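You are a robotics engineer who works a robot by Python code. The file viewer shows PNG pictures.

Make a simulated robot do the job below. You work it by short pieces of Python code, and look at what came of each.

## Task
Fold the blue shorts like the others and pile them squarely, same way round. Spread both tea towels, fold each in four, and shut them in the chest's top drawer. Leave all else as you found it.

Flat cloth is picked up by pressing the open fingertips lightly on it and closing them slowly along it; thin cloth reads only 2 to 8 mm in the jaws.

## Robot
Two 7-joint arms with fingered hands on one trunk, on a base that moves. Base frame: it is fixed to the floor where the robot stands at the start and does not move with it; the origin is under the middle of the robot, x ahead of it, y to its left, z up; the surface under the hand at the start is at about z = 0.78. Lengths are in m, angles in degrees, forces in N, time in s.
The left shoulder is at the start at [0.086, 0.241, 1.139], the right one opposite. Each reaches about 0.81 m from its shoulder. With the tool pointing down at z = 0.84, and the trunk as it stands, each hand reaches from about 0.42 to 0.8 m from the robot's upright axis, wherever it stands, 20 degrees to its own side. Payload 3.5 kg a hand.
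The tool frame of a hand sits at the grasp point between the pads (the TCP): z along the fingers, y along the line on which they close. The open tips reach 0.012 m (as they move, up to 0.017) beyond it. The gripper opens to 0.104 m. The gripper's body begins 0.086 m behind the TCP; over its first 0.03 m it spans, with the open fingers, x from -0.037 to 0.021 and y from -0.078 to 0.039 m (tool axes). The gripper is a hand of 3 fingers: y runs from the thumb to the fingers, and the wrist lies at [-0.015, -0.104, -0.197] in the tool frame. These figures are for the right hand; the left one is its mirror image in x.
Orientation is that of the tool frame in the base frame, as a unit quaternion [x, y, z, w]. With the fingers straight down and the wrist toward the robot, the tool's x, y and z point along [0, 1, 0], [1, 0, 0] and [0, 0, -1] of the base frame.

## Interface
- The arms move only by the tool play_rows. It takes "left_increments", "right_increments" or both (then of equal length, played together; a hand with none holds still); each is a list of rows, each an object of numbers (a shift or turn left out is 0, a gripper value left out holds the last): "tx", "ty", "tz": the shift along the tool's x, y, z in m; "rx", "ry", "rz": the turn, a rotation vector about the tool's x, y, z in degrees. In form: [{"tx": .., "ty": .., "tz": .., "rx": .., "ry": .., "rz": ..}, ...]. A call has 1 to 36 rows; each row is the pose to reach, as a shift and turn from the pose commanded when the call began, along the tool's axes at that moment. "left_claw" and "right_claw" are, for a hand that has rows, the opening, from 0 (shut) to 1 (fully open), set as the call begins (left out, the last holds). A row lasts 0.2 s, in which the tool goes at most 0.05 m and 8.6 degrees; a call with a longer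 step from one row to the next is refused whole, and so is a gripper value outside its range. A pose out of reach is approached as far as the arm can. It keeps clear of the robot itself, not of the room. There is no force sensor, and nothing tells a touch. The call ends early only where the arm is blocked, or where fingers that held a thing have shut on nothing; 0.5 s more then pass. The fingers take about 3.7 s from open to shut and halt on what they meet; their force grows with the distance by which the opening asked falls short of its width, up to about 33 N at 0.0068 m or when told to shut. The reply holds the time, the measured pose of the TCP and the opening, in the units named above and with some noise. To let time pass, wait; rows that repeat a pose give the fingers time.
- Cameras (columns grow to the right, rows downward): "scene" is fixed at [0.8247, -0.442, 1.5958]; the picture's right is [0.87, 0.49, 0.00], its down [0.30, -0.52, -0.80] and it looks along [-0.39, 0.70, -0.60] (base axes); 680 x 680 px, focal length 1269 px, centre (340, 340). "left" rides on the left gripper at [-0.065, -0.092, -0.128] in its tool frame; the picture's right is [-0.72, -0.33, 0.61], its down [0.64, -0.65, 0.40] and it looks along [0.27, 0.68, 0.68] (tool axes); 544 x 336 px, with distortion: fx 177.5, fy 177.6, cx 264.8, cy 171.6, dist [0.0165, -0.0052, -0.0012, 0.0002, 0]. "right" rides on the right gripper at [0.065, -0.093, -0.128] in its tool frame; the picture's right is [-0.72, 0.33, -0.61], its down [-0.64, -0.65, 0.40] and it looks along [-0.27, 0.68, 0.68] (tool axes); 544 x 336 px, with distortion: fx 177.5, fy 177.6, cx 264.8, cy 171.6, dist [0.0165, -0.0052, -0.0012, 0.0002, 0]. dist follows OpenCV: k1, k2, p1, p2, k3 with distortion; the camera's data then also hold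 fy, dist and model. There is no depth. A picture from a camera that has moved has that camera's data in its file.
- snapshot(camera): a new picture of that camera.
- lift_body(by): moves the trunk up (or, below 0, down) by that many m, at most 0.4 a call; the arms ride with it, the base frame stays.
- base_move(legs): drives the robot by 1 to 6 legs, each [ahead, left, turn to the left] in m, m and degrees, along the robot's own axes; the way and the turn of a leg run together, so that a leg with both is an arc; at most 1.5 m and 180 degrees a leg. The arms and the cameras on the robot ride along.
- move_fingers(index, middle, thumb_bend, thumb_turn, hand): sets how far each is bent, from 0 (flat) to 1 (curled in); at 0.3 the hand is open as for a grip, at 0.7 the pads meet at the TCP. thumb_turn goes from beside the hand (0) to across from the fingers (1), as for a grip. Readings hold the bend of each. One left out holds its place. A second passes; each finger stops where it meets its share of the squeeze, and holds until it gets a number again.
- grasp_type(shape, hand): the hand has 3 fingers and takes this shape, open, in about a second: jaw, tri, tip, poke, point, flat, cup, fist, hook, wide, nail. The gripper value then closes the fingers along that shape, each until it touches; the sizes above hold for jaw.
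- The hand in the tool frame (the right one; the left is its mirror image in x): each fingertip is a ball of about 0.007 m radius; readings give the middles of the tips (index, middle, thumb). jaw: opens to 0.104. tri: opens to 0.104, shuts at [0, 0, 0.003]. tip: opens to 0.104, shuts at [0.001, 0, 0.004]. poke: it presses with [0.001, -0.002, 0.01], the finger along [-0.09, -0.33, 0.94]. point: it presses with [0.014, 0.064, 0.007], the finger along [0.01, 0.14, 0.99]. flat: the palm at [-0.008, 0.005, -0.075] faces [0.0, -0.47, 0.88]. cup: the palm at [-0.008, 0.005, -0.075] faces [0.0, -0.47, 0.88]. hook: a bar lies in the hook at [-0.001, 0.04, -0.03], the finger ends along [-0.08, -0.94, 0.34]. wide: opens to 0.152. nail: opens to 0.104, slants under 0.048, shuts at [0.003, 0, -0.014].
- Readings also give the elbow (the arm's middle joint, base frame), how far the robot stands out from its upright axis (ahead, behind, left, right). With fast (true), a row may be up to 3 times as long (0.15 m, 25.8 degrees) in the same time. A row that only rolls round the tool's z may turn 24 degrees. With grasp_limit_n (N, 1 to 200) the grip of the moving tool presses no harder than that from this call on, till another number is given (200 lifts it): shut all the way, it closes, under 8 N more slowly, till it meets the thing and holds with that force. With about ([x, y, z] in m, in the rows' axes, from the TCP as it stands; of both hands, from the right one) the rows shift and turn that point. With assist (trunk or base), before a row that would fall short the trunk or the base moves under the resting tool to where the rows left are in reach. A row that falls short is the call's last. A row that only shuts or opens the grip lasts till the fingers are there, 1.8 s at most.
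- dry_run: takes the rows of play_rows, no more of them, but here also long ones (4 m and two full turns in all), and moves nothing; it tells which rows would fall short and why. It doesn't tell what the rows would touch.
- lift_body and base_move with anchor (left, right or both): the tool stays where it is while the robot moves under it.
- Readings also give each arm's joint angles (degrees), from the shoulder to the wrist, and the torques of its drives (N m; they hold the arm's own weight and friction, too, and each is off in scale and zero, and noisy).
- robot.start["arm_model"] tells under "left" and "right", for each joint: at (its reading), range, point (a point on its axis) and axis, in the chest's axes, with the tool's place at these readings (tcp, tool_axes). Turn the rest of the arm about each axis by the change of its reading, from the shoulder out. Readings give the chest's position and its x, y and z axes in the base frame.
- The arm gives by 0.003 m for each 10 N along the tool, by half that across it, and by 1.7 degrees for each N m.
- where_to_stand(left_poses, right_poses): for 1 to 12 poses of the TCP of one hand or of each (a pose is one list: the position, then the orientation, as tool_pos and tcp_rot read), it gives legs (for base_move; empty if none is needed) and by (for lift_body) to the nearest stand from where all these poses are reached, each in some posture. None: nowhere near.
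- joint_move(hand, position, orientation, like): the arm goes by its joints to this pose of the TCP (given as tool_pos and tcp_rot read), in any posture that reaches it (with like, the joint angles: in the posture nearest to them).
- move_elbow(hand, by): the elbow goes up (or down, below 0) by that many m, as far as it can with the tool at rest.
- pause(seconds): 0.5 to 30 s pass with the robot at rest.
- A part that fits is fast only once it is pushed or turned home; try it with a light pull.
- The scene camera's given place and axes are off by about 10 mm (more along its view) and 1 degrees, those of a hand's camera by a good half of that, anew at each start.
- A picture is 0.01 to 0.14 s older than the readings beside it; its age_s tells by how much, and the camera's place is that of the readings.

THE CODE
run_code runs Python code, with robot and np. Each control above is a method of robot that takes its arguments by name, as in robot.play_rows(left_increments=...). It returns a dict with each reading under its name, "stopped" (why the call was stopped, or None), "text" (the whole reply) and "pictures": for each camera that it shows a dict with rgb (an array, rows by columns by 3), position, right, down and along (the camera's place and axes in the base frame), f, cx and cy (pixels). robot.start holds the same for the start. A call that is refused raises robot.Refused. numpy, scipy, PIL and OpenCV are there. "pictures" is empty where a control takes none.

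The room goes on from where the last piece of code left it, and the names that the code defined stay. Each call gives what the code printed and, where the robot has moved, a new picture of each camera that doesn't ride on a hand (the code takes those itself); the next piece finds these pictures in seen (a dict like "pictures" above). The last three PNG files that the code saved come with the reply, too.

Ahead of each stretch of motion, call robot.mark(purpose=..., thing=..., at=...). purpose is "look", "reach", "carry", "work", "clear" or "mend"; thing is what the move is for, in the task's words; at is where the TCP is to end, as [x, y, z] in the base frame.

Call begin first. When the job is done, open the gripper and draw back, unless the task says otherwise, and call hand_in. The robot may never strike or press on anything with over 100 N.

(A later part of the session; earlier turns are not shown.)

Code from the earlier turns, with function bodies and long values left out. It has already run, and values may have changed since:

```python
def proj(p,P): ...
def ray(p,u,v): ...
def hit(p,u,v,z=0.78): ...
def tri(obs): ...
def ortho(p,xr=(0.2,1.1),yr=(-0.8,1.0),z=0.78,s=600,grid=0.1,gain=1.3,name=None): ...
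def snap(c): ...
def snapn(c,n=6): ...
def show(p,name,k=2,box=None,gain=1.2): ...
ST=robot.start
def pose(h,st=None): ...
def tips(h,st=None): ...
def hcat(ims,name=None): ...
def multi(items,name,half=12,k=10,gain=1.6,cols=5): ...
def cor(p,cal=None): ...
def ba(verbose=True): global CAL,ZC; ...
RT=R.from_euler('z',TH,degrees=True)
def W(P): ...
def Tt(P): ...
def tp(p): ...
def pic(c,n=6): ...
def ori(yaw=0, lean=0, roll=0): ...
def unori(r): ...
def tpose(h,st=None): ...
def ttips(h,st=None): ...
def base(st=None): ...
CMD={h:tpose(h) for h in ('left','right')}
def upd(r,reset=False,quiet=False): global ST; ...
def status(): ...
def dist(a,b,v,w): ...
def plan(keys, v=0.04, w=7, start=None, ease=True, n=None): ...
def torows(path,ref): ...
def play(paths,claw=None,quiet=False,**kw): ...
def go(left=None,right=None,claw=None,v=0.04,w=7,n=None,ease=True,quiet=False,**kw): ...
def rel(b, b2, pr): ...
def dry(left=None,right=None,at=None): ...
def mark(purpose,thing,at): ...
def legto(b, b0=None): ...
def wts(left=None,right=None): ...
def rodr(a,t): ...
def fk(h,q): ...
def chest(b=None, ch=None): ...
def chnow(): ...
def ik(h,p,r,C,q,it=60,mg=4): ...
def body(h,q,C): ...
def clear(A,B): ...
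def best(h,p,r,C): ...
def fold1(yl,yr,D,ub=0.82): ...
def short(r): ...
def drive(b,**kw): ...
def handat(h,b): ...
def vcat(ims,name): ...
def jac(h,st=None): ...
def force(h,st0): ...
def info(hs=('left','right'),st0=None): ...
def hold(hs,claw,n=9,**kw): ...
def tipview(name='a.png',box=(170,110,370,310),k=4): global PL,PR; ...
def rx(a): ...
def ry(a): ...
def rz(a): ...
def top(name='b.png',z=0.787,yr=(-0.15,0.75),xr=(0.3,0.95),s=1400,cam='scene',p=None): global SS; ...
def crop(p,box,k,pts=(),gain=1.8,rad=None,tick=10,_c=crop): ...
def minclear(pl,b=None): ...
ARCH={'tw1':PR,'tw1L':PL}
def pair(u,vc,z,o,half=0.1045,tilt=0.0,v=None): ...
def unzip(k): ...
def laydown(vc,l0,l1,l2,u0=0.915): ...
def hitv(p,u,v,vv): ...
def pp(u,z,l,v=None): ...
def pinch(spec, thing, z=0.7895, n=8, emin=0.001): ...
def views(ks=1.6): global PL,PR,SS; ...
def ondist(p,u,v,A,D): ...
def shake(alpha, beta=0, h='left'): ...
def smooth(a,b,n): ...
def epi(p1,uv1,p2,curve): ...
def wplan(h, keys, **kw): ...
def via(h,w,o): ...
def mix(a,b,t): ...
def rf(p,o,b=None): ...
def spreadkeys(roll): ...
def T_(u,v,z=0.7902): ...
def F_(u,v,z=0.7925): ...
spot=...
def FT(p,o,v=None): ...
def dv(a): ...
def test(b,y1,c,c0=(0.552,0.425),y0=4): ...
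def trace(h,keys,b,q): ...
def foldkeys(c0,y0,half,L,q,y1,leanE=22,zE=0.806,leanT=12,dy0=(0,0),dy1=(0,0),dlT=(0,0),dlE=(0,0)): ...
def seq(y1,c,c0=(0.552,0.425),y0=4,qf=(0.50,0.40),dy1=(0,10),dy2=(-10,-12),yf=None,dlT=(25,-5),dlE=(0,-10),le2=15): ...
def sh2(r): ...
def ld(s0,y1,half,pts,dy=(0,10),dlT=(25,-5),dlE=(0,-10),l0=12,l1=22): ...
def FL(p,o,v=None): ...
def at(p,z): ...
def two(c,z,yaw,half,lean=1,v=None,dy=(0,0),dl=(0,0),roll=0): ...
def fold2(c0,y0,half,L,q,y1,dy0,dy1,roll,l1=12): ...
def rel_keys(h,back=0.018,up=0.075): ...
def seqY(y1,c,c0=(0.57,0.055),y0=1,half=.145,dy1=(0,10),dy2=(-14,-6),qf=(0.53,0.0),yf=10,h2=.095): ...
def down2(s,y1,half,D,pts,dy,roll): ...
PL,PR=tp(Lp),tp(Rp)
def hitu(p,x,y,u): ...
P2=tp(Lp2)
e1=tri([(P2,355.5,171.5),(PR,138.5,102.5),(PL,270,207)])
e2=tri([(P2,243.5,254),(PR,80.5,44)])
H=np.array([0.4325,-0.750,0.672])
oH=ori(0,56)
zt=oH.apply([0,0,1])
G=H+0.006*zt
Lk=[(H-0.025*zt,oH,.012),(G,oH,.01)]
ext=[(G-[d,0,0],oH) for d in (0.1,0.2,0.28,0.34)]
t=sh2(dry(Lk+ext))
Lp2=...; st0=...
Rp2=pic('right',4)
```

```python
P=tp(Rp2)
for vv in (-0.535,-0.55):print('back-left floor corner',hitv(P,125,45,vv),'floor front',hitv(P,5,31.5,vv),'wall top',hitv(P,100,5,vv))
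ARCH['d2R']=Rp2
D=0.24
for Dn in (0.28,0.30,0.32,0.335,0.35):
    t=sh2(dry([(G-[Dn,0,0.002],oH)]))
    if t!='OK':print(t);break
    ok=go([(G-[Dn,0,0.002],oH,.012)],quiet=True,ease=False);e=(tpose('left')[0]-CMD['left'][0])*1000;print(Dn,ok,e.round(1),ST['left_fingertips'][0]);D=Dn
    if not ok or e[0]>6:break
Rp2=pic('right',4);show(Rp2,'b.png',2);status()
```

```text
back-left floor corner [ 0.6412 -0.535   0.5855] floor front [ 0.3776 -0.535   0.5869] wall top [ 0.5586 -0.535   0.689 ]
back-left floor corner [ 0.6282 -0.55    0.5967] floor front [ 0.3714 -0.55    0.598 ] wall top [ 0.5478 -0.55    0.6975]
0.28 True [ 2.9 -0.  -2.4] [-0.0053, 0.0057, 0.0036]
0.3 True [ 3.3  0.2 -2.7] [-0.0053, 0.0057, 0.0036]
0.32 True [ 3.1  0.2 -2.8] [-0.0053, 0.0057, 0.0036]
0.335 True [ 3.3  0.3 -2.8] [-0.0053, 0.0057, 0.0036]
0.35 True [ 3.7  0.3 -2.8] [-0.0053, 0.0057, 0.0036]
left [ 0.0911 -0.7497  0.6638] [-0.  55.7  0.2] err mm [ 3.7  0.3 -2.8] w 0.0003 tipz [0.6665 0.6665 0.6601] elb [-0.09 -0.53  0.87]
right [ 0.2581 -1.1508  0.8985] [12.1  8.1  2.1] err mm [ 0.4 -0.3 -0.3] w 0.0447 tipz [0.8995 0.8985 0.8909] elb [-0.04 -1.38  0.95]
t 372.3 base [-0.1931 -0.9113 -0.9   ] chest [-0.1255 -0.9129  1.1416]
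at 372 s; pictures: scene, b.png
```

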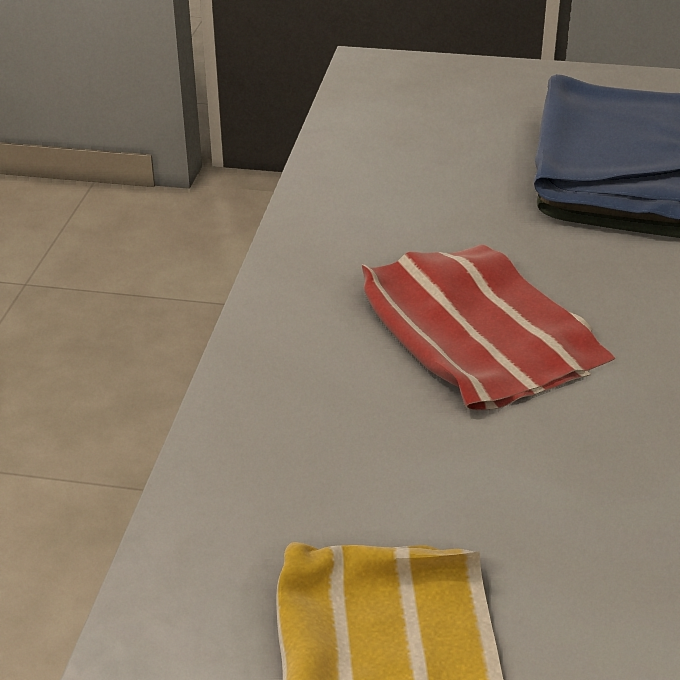

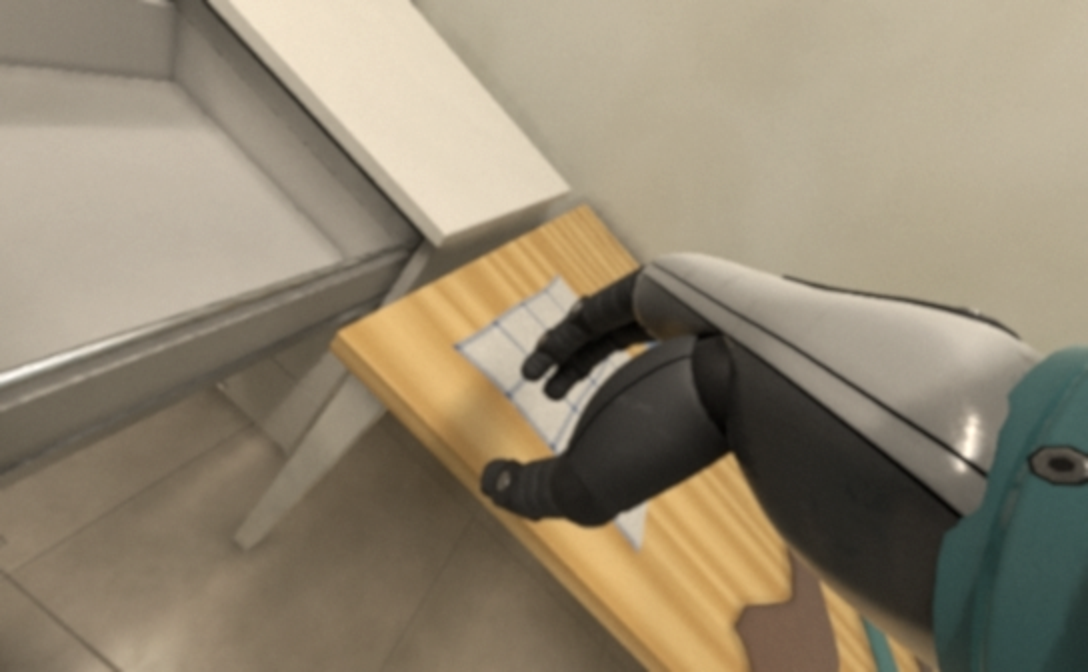

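```python
ARCH['d3R']=Rp2;P3=tp(Rp2);P2_=dict(tp(ARCH['d2R']));P2_['position']=P2_['position']-[0.11,0,0]
hcat([crop(ARCH['d2R'],(60,0,160,70),7,gain=1.8),crop(Rp2,(60,0,160,70),7,gain=1.6)],'a.png')
print('corner',tri([(P2_,125,45),(P3,87,39.5)]))
print('right wall top',[hit(P3,x,y,0.695).round(3) for x,y in ((10,188),(170,131))])
for b in [(-0.15,-0.755,0),(-0.13,-0.72,-5)]:
  for path in ([(0.34,0.93,5),(0.33,0.77,5),(0.41,0.69,10),(0.49,0.612,15)],[(0.24,0.93,0),(0.20,0.77,-3),(0.27,0.69,-3),(0.345,0.612,0)],[(0.42,0.93,5),(0.44,0.77,5),(0.36,0.69,0),(0.29,0.612,-10)]):
    K=unzip([two((u,-0.755),z,0,.095,ln,dy=(-4,4),roll=2) for u,z,ln in path])
    print(b,path[-1],sh2(dry(K['left'],K['right'],at=b)))
```

```text
corner (array([ 0.5435, -0.52  ,  0.5765]), [array([-0.1, -0.6]), array([0.2, 0.7])])
right wall top [array([ 0.186, -0.941,  0.695]), array([ 0.422, -0.936,  0.695])]
(-0.15, -0.755, 0) (0.49, 0.612, 15) r row 3, 4 (row 3: joint 3, 5 at its end (1 is at the shoulder); short by 0.008 m and 1.0 degrees
(-0.15, -0.755, 0) (0.345, 0.612, 0) l row 1, 2 (row 1: the arm would meet the robot's body; short by 0.171 m and 33.0 degrees || r row 1, 2 (row 1: joint 4 at its end (1 is at the shoulder); short by 0.105 m and 8.0 degrees
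(-0.15, -0.755, 0) (0.29, 0.612, -10) OK
(-0.13, -0.72, -5) (0.49, 0.612, 15) l row 1 (row 1: joint 4 at its end (1 is at the shoulder); short by 0.106 m and 17.0 degrees || r row 3, 4 (row 3: joint 3, 5 at its end (1 is at the shoulder); short by 0.047 m and 3.0 degrees
(-0.13, -0.72, -5) (0.345, 0.612, 0) l row 1, 2, 3 (row 1: the arm would meet the robot's body; short by 0.179 m and 35.0 degrees || r row 1, 2, 4 (row 1: joint 4 at its end (1 is at the shoulder); short by 0.113 m and 6.0 degrees
(-0.13, -0.72, -5) (0.29, 0.612, -10) OK
at 372 s; pictures: scene, a.png
```

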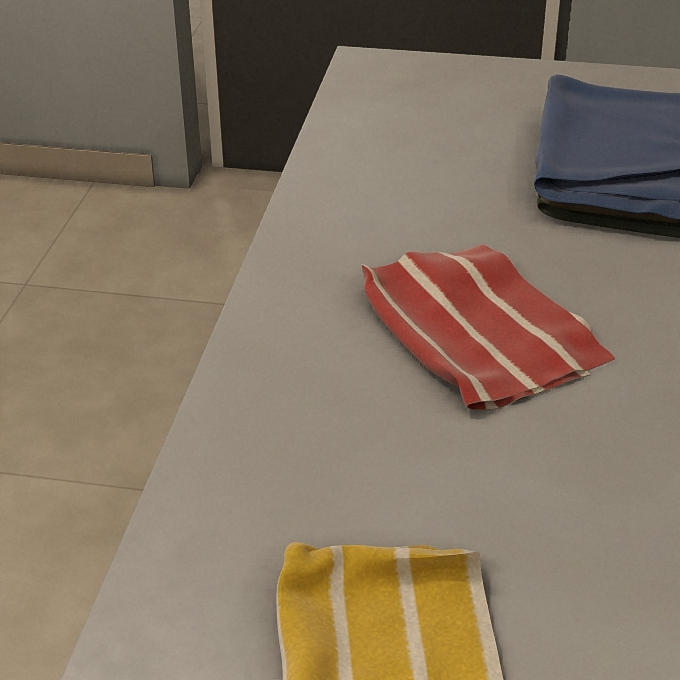

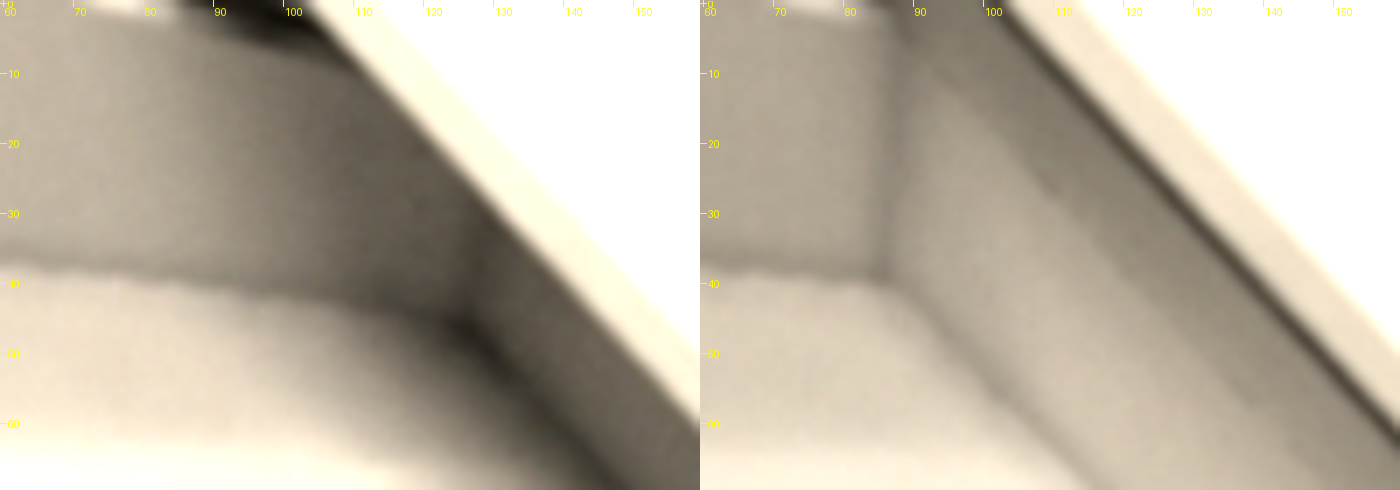

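```python
for b in [(-0.16,-0.78,0),(-0.16,-0.82,0),(-0.16,-0.80,4)]:
  for dr in (8,16):
    K=unzip([two((u,-0.755),z,0,.095,ln,dy=(-2,dr),roll=2) for u,z,ln in [(0.36,0.93,5),(0.33,0.77,3),(0.41,0.69,7),(0.485,0.612,13)]])
    print(b,dr,sh2(dry(None,K['right'],at=b)))
for b in [(-0.27,-0.78,0),(-0.24,-0.78,0)]:
  for dr in (8,16):
    K=unzip([two((u,-0.755),z,0,.095,ln,dy=(-2,dr),roll=2) for u,z,ln in [(0.25,0.93,0),(0.20,0.77,-3),(0.27,0.69,-3),(0.345,0.612,0)]])
    print(b,dr,sh2(dry(None,K['right'],at=b)))
```

```text
(-0.16, -0.78, 0) 8 r row 4 (row 4: joint 3, 5 at its end (1 is at the shoulder); short by 0.064 m and 4.0 degrees
(-0.16, -0.78, 0) 16 r row 4 (row 4: joint 5 at its end (1 is at the shoulder); short by 0.104 m and 6.0 degrees
(-0.16, -0.82, 0) 8 OK
(-0.16, -0.82, 0) 16 r row 4 (row 4: joint 5 at its end (1 is at the shoulder); short by 0.077 m and 4.0 degrees
(-0.16, -0.8, 4) 8 r row 4 (row 4: joint 3, 5 at its end (1 is at the shoulder); short by 0.055 m and 3.0 degrees
(-0.16, -0.8, 4) 16 r row 3, 4 (row 3: joint 5 at its end (1 is at the shoulder); short by 0.013 m and 1.0 degrees
(-0.27, -0.78, 0) 8 OK
(-0.27, -0.78, 0) 16 OK
(-0.24, -0.78, 0) 8 OK
(-0.24, -0.78, 0) 16 OK
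at 372 s; pictures: scene
```

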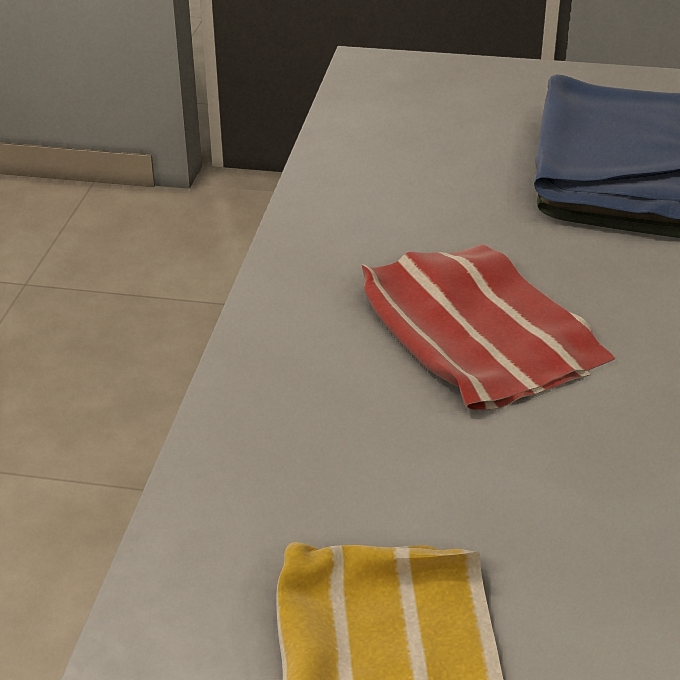

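```python
b0=base();pR=rf((0.47,-0.105,0.90),ori(4,0,2));pL=rf((0.47,0.095,0.90),ori(-4,0,-2))
qn,e=ik('right',pR[0],pR[1],chest(),[40,40,-40,115,25,-85,45]);print(qn.round(),e,ST['right_joint angles'],pR[0],pL[0])
Gn=CMD['left'][0].copy()
Lk1=[(Gn+[0.002,0,-0.001],oH,.0006),(Gn-0.035*zt+[0,0,-.001],oH,.015),(Gn+[-0.02,0.03,0.075],ori(0,38)),((0.10,-0.72,0.86),ori(0,8)),((0.26,-0.74,0.90),ori(-4,0,-2))]
pl=plan({'left':Lk1},v=.04,ease=False);print(sh2(dry(pl['left'])),len(pl['left']))
for Lk_ in ([(Gn+[0.002,0,-0.001],oH,.0006),(Gn-0.035*zt+[0,0,-.001],oH,.015),(Gn+[-0.02,0.06,0.075],ori(0,38)),((0.09,-0.62,0.85),ori(0,12)),((0.26,-0.72,0.90),ori(-4,0,-2))],):
    pl2=plan({'left':Lk_},v=.04,ease=False);print(sh2(dry(pl2['left'])),len(pl2['left']))
```

```text
[  51.   25.  -45.  129.   24. -109.   54.] 2.2527869174881902e-05 [25.0, 50.3, -16.0, 139.7, -142.2, 82.3, -143.9] [ 0.2752 -1.0237  0.9   ] [ 0.2784 -0.8237  0.9   ]
l row 12, 13, 14, 15, 16, 17, 18, 19 (row 12: joint 4 at its end (1 is at the shoulder); short by 0.026 m and 7 19
l row 13, 14, 15, 16, 17, 18, 19, 20, 21, 22 (row 13: joint 4 at its end (1 is at the shoulder); short by 0.015 22
at 372 s; pictures: scene
```

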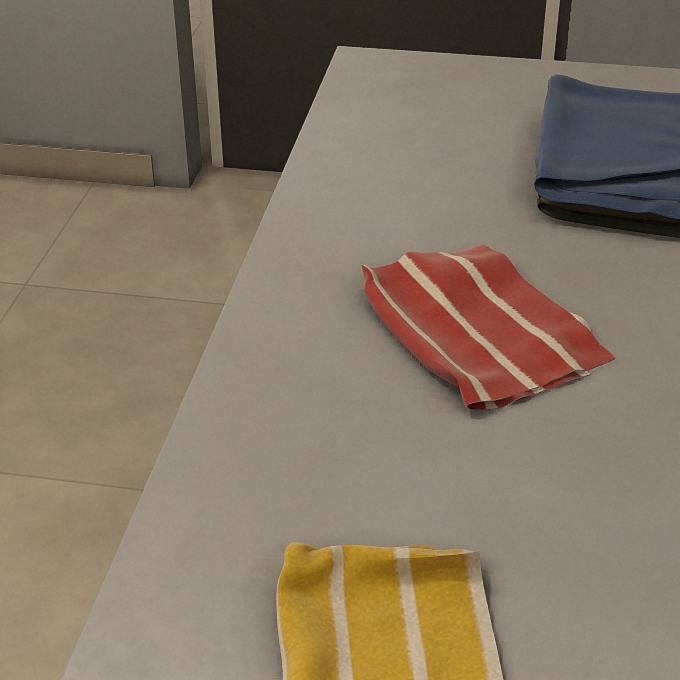

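```python
pR=rf((0.50,-0.115,0.89),ori(4,0,2));pL=rf((0.50,0.095,0.89),ori(-4,0,-2))
Lk=[(Gn+[0.002,0,-0.001],oH,.0006),(Gn-0.03*zt+[0,0,-.001],oH,.015),((0.068,-0.75,0.745),ori(0,55)),((0.105,-0.76,0.812),ori(0,52)),((0.21,-0.79,0.835),ori(-1,42)),((0.275,-0.81,0.862),ori(-3,24,-1)),pL]
pl=plan({'left':Lk},v=.04,ease=False);t=sh2(dry(pl['left']));print(t,len(pl['left']),minclear({'left':pl['left'],'right':[CMD['right']]*len(pl['left'])}))
qn,e=ik('right',pR[0],pR[1],chest(),[40,40,-40,115,25,-85,45]);print(qn.round(),e)
if t=='OK':
    mark('reach','yellow tea towel',pR[0])
    try:
        r=robot.joint_move(hand='right',position=[float(x) for x in W(pR[0])],orientation=[float(x) for x in (RT*pR[1]).as_quat()],like=[float(x) for x in qn])
        old=CMD['left'];upd(r,reset=True,quiet=True);print(r['text'][:200]);print(ST['right_joint angles'],old[0],CMD['left'][0]);CMD['left']=old
    except robot.Refused as ex: print('refused',ex)
    status()
```

```text
OK 19 0.197
[  51.   26.  -44.  123.   25. -103.   51.] 0.00019116910226913932
refused it found no way there; nothing moved
left [ 0.0911 -0.7497  0.6638] [-0.  55.7  0.2] err mm [ 3.7  0.3 -2.8] w 0.0003 tipz [0.6665 0.6665 0.6601] elb [-0.09 -0.53  0.87]
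right [ 0.2581 -1.1508  0.8985] [12.1  8.1  2.1] err mm [ 0.4 -0.3 -0.3] w 0.0447 tipz [0.8995 0.8985 0.8909] elb [-0.04 -1.38  0.95]
t 372.3 base [-0.1931 -0.9113 -0.9   ] chest [-0.1255 -0.9129  1.1416]
at 372 s; pictures: scene
```

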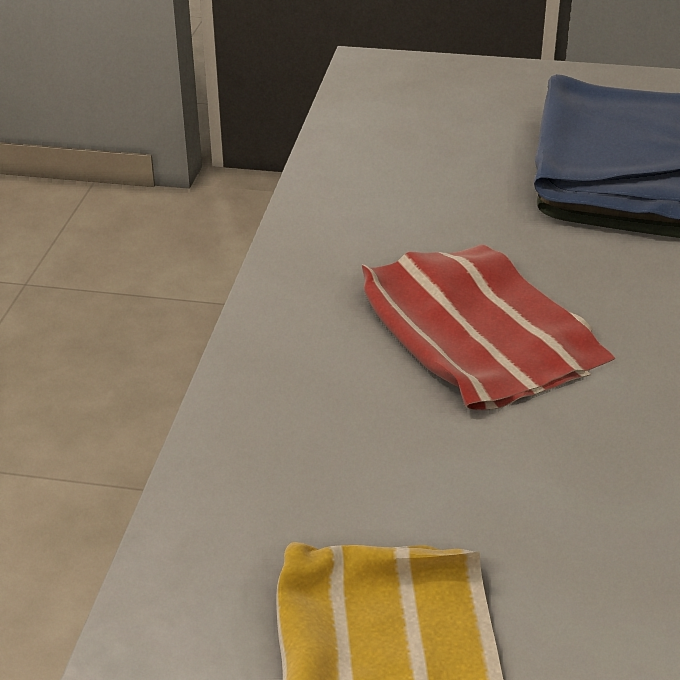

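```python
pR=rf((0.50,-0.115,0.89),ori(8,0,2))
n=len(pl['left']);pr=[CMD['right']]*(n-8)+smooth(CMD['right'],pR,8)
pl2={'left':pl['left'],'right':pr};t=sh2(dry(pl2['left'],pl2['right']));print(t,minclear(pl2))
if t=='OK':
    mark('clear',"chest's top drawer",pL[0]);play(pl2,claw={'left':.4})
    Lp=pic('left',6);Rp=pic('right',6);ARCH['d4L']=Lp;ARCH['d4R']=Rp;show(Lp,'a.png',2);show(Rp,'b.png',2)
```

```text
OK 0.059
left [ 0.3084 -0.8247  0.8903] [-5.1  0.1 -2. ] err mm [ 0.  -0.5  0.3] w 0.0415 tipz [0.8865 0.8858 0.887 ] elb [ 0.12 -0.56  0.96]
right [ 0.3046 -1.0351  0.89  ] [7.1 0.3 1.9] err mm [-0.5 -1.   0. ] w 0.0447 tipz [0.887  0.886  0.8865] elb [ 0.09 -1.3   0.97]
t 377.0 base [-0.1931 -0.9113 -0.9   ] chest [-0.1263 -0.9131  1.1417]
at 377 s; pictures: scene, a.png, b.png
```

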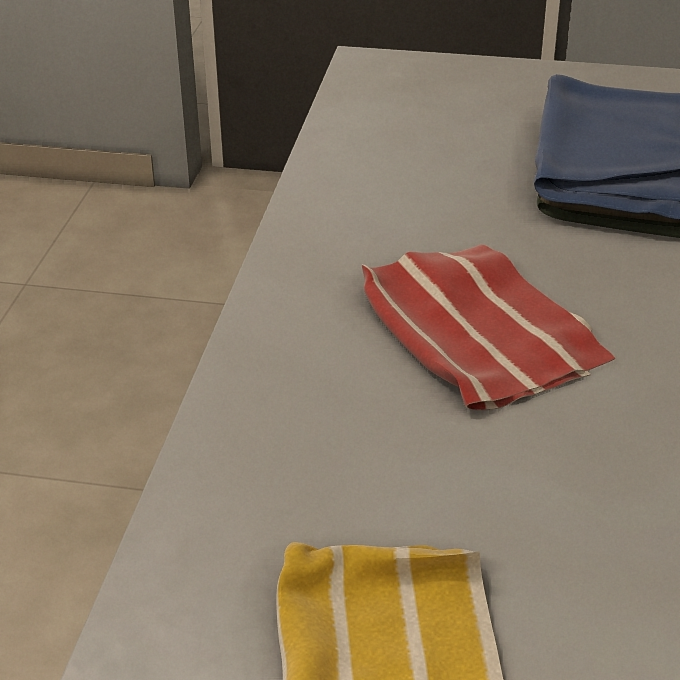

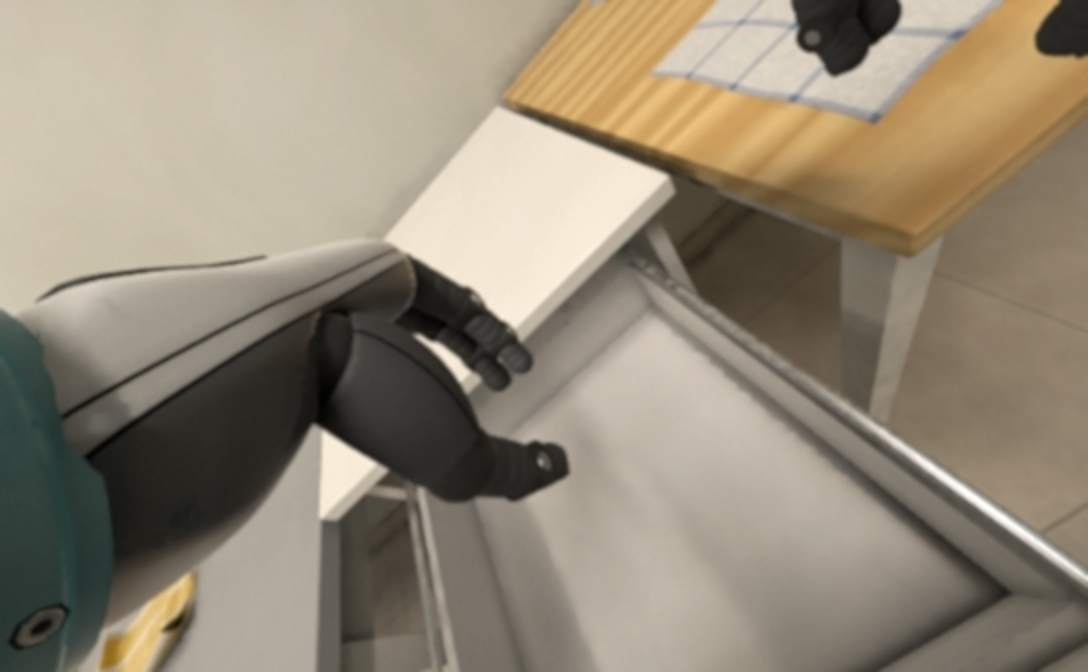

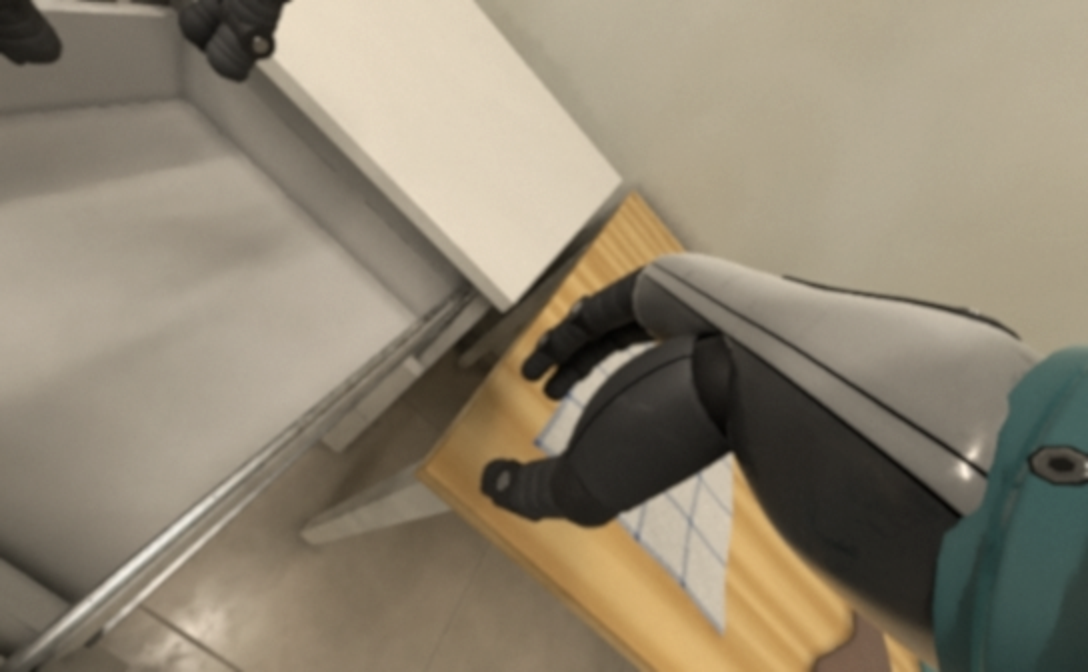

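```python
PL,PR=tp(Lp),tp(Rp)
hcat([crop(Lp,(180,100,544,336),2,gain=1.5,tick=20),crop(Rp,(0,0,300,336),2,gain=1.5,tick=20)],'a.png')
def line_u(obs):
    A=[];b=[]
    for p,x,y in obs:
        d=ray(p,x,y);n=np.array([d[2],-d[1]]);n/=np.linalg.norm(n);A.append(n);b.append(n@p['position'][1:])
    return np.linalg.lstsq(np.array(A),np.array(b),rcond=None)[0]
print('left floor edge v,z',line_u([(PL,253,300),(PL,263,335),(PR,40,54),(PR,80,49.5),(P3,40,34)]))
print('back-left corner',tri([(PR,92,48.5),(P3,87,39.5)]))
for z in (0.585,0.595):print(z,'BR',hit(PL,326,154,z),'FR',hit(PL,503,297,z),'BL',hit(PR,92,48.5,z),'front edge',hit(PR,10,279,z),hit(PL,440,329,z),'back',hit(PR,205,155,z),hit(PL,270,202,z))
print('right rail',line_u([(PL,480,245),(PL,540,292),(PR,80,272),(PR,30,315),(P3,10,188)]))
```

```text
left floor edge v,z [-0.5725  0.6175]
back-left corner (array([ 0.5092, -0.5686,  0.6145]), [array([0.3, 0. ]), array([-0.2, -0.1])])
0.585 BR [ 0.526  -0.9396  0.585 ] FR [ 0.1503 -0.9436  0.585 ] BL [ 0.5308 -0.5381  0.585 ] front edge [ 0.1537 -0.8832  0.585 ] [ 0.1541 -0.8517  0.585 ] back [ 0.5295 -0.9145  0.585 ] [ 0.5343 -0.7194  0.585 ]
0.595 BR [ 0.5186 -0.9381  0.595 ] FR [ 0.1516 -0.9421  0.595 ] BL [ 0.5233 -0.5484  0.595 ] front edge [ 0.1549 -0.8855  0.595 ] [ 0.1553 -0.8523  0.595 ] back [ 0.522  -0.9161  0.595 ] [ 0.5267 -0.7231  0.595 ]
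right rail [-0.9501  0.7114]
at 377 s; pictures: a.png
```

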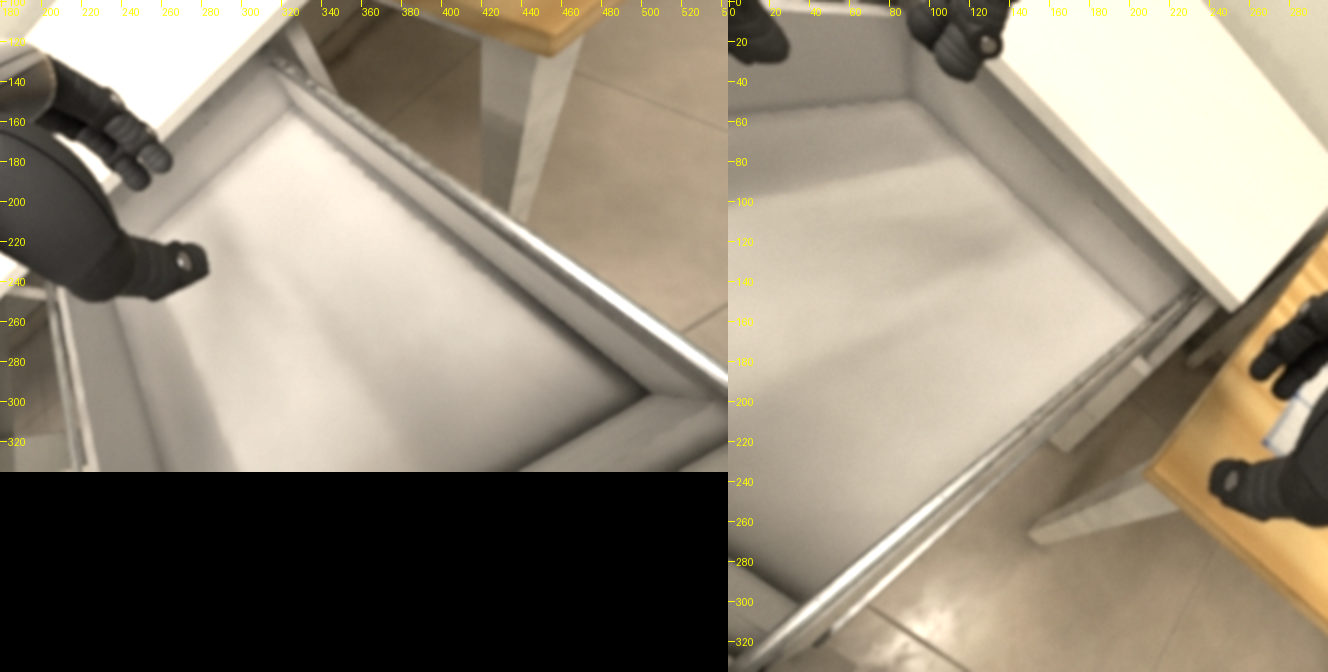

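```python
b=(-0.10,-0.09,0)
mark('reach','yellow tea towel',handat('right',b));drive(b)
S=pic('scene',4);Lp=pic('left',6);Rp=pic('right',6)
hcat([top(None,p=p,yr=(-0.22,0.2),xr=(0.38,0.8),s=1200,z=0.786) for p in (S,Lp,Rp)],'a.png');show(Lp,'b.png',2);show(Rp,'c.png',2)
```

```text
left [ 0.4058 -0.0003  0.8902] [-5.1  0.1 -2. ] err mm [0. 0. 0.] w 0.0415 tipz [0.8864 0.8857 0.8869] elb [0.21 0.27 0.96]
right [ 0.4016 -0.2108  0.8903] [7.1 0.3 1.9] err mm [0. 0. 0.] w 0.0447 tipz [0.8873 0.8863 0.8868] elb [ 0.19 -0.47  0.97]
t 381.5 base [-0.0957 -0.083  -0.6   ] chest [-0.0288 -0.0889  1.1417]
clock: 381.5
at 382 s; pictures: scene, a.png, b.png, c.png
```

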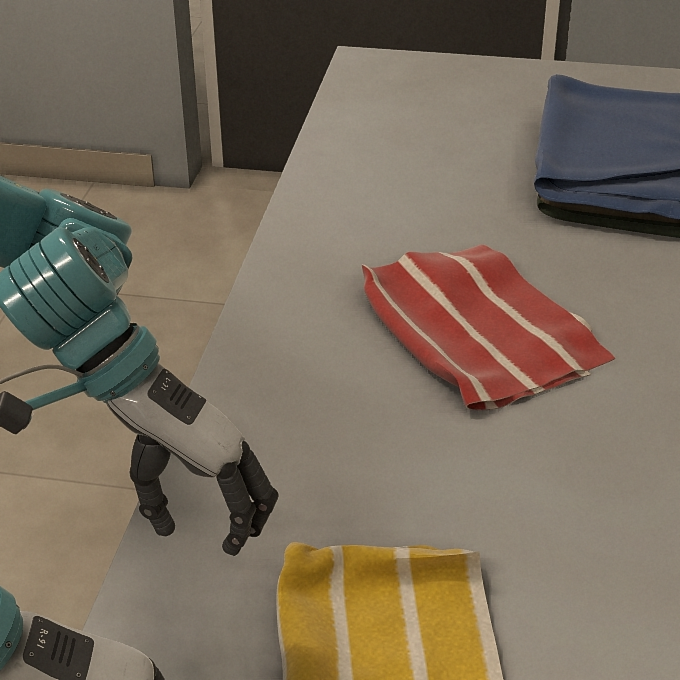

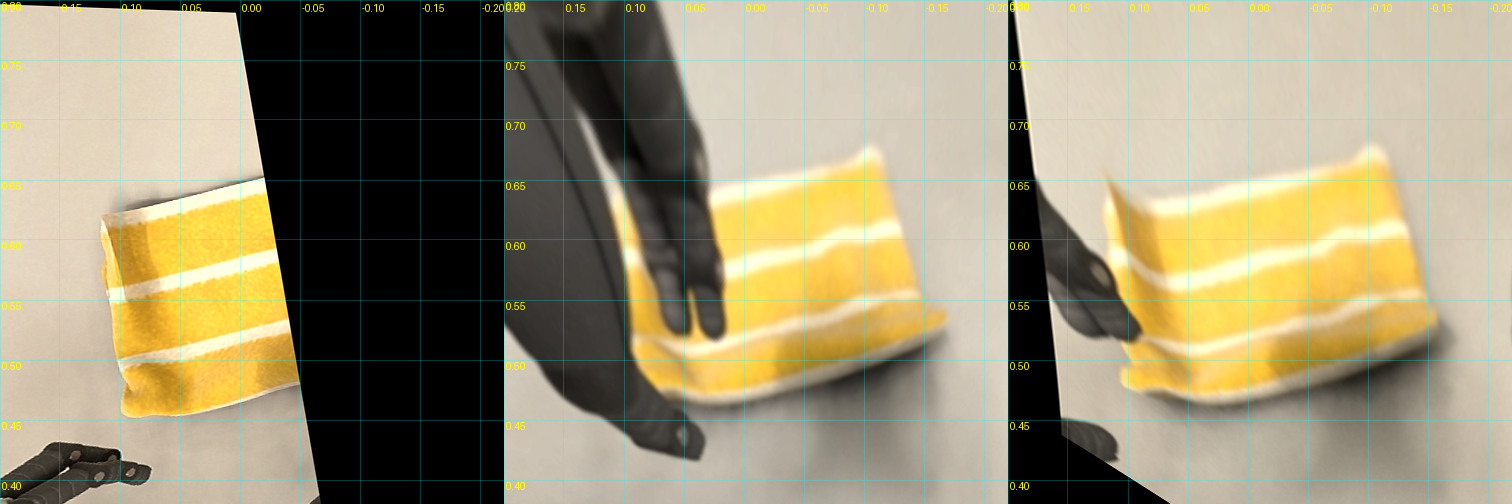

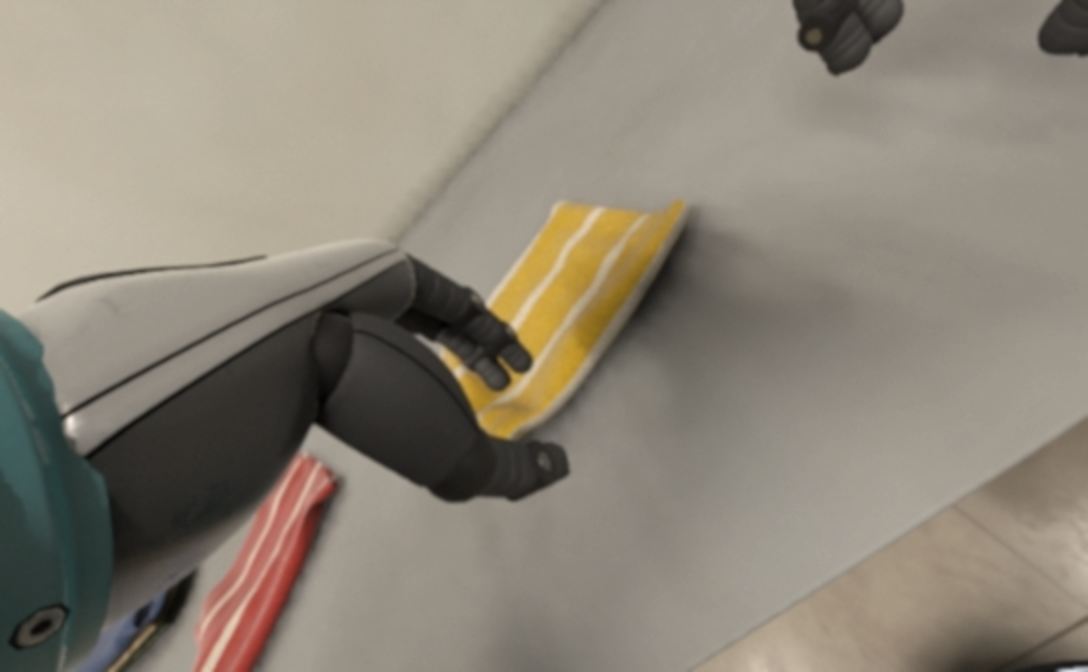

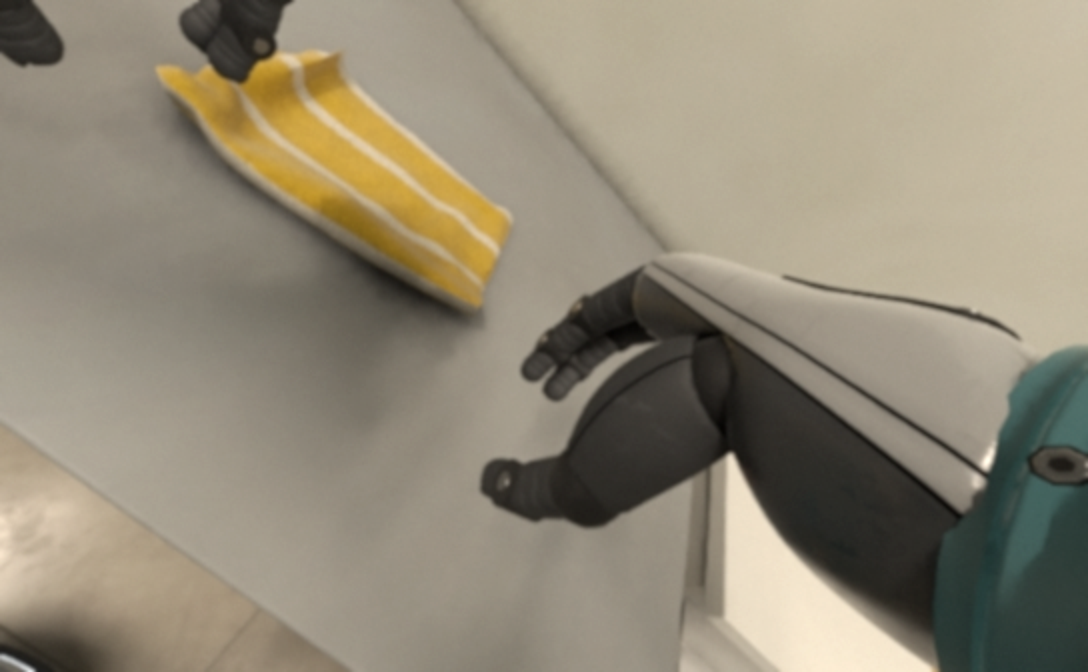

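```python
eL,eR=np.array([0.456,0.048,0]),np.array([0.498,-0.127,0]);y0=np.degrees(np.arctan2(*(eL-eR)[[1,0]]))-90
gL,gR=eL+0.009*dv(y0),eR+0.009*dv(y0);c0=(gL+gR)/2;half=np.linalg.norm(gL-gR)/2;print(y0,half);dy0=(-7,6);roll=2
pre=two(c0,0.828,y0,half,2,dy=dy0,roll=roll,v=.03);dwn=two(c0,0.791,y0,half,2,dy=dy0,roll=roll)
pl=plan({'left':[((0.445,0.035,0.865),ori(3,1,-2)),pre[0]],'right':[((0.475,-0.15,0.865),ori(16,1,2)),pre[1]]},v=.04)
t=sh2(dry(pl['left']+[dwn[0]],pl['right']+[dwn[1]]));print(t,minclear(pl))
if t=='OK':
    mark('reach','yellow tea towel',at(gR,0.7915));play(pl,claw={'left':.4,'right':.4},quiet=True)
    Rp=pic('right',4);Lp=pic('left',4)
    hcat([spot(Lp,'left',z=.795,r=.07),spot(Rp,'right',z=.795,r=.07)],'a.png');show(Lp,'b.png',2);show(Rp,'c.png',2);status()
```

```text
13.495733280795818 0.0899847209252771
OK 0.032
left [0.4647 0.0496 0.8277] [ 6.7  2.  -2.1] err mm [-0.  -0.5 -0.3] w 0.0415 tipz [0.8248 0.8242 0.8235] elb [0.19 0.28 0.95]
right [ 0.5064 -0.1245  0.8282] [19.2  2.1  1.8] err mm [-0.3  0.4  0.2] w 0.0405 tipz [0.8263 0.8242 0.8246] elb [ 0.23 -0.4   0.98]
t 383.9 base [-0.0957 -0.0827 -0.6   ] chest [-0.0287 -0.0882  1.1417]
at 384 s; pictures: scene, a.png, b.png, c.png
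```

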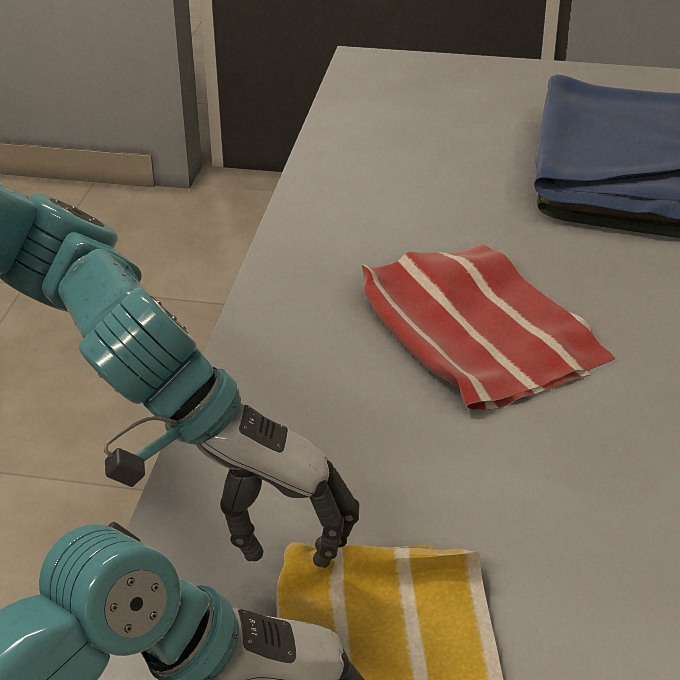

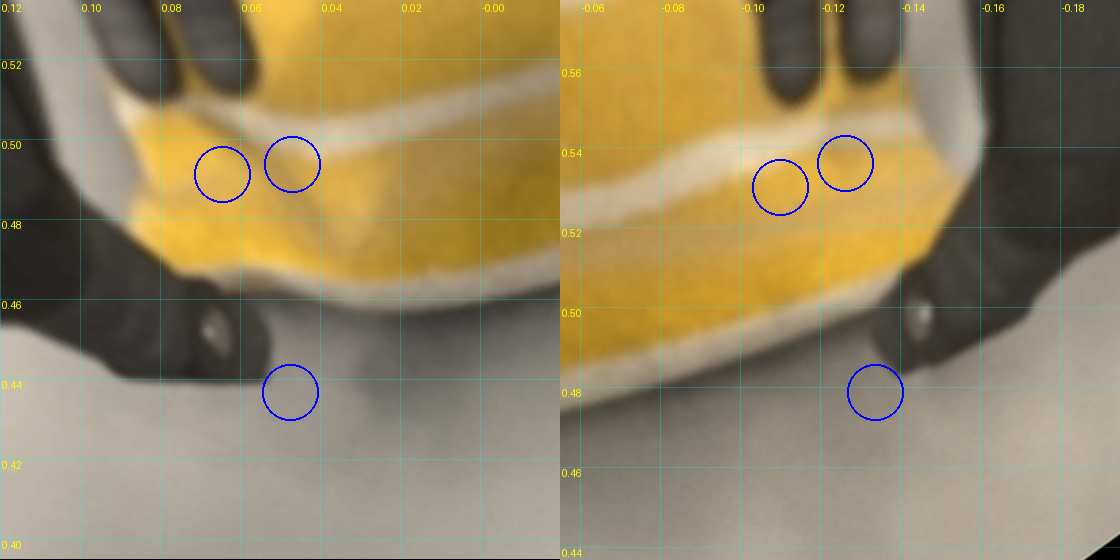

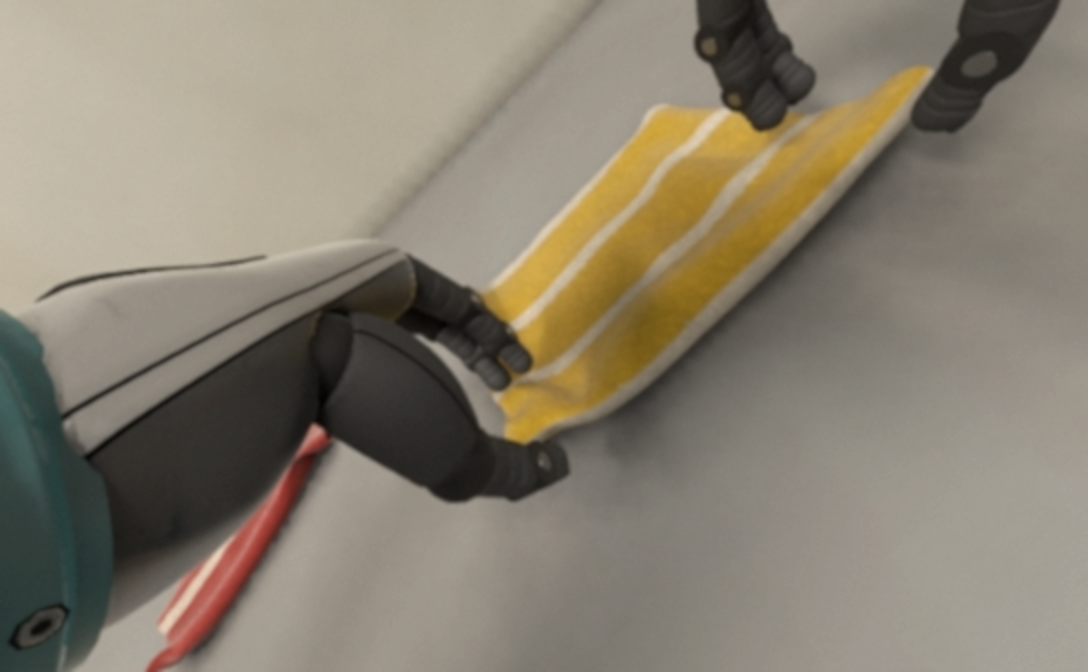

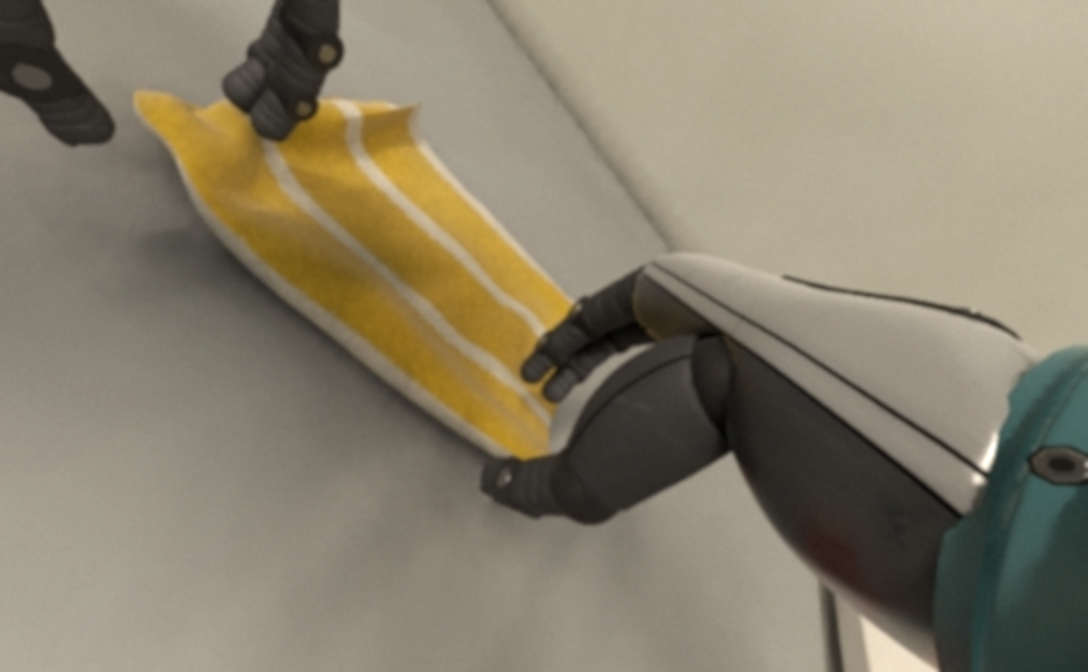

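```python
oL,oR=pre[0][1],pre[1][1];sft=0.005*dv(y0)
ok=pinch({'left':(gL+sft,oL),'right':(gR+sft,oR)},'yellow tea towel',z=0.7912,n=8,emin=0.0003)
Rp=pic('right',3);Lp=pic('left',3);show(Lp,'b.png',2);show(Rp,'c.png',2);print(ok)
```

```text
left cmdz 0.7912 err [ 0.2 -1.3  2.1] w 0.042 tips [[28.3, 4.1], [28.4, 2.4], [-28.4, 3.2]] low [0.7835 0.7846 0.7819] F 
  right cmdz 0.7912 err [0.5 1.  3. ] w 0.041 tips [[26.9, 3.1], [27.0, 4.6], [-29.4, 2.6]] low [0.7854 0.7834 0.7833] F 
  left cmdz 0.7912 err [-0.3 -1.3  3.4] w 0.0 tips [[2.2, 3.5], [3.3, 2.0], [-11.5, 3.8]] low [0.7845 0.7854 0.7834] F 
  right cmdz 0.7912 err [0.1 2.1 4.4] w 0.0 tips [[7.9, 3.9], [8.8, 3.9], [-8.6, 3.0]] low [0.7853 0.7848 0.7853] F 
True
at 390 s; pictures: scene, b.png, c.png
```

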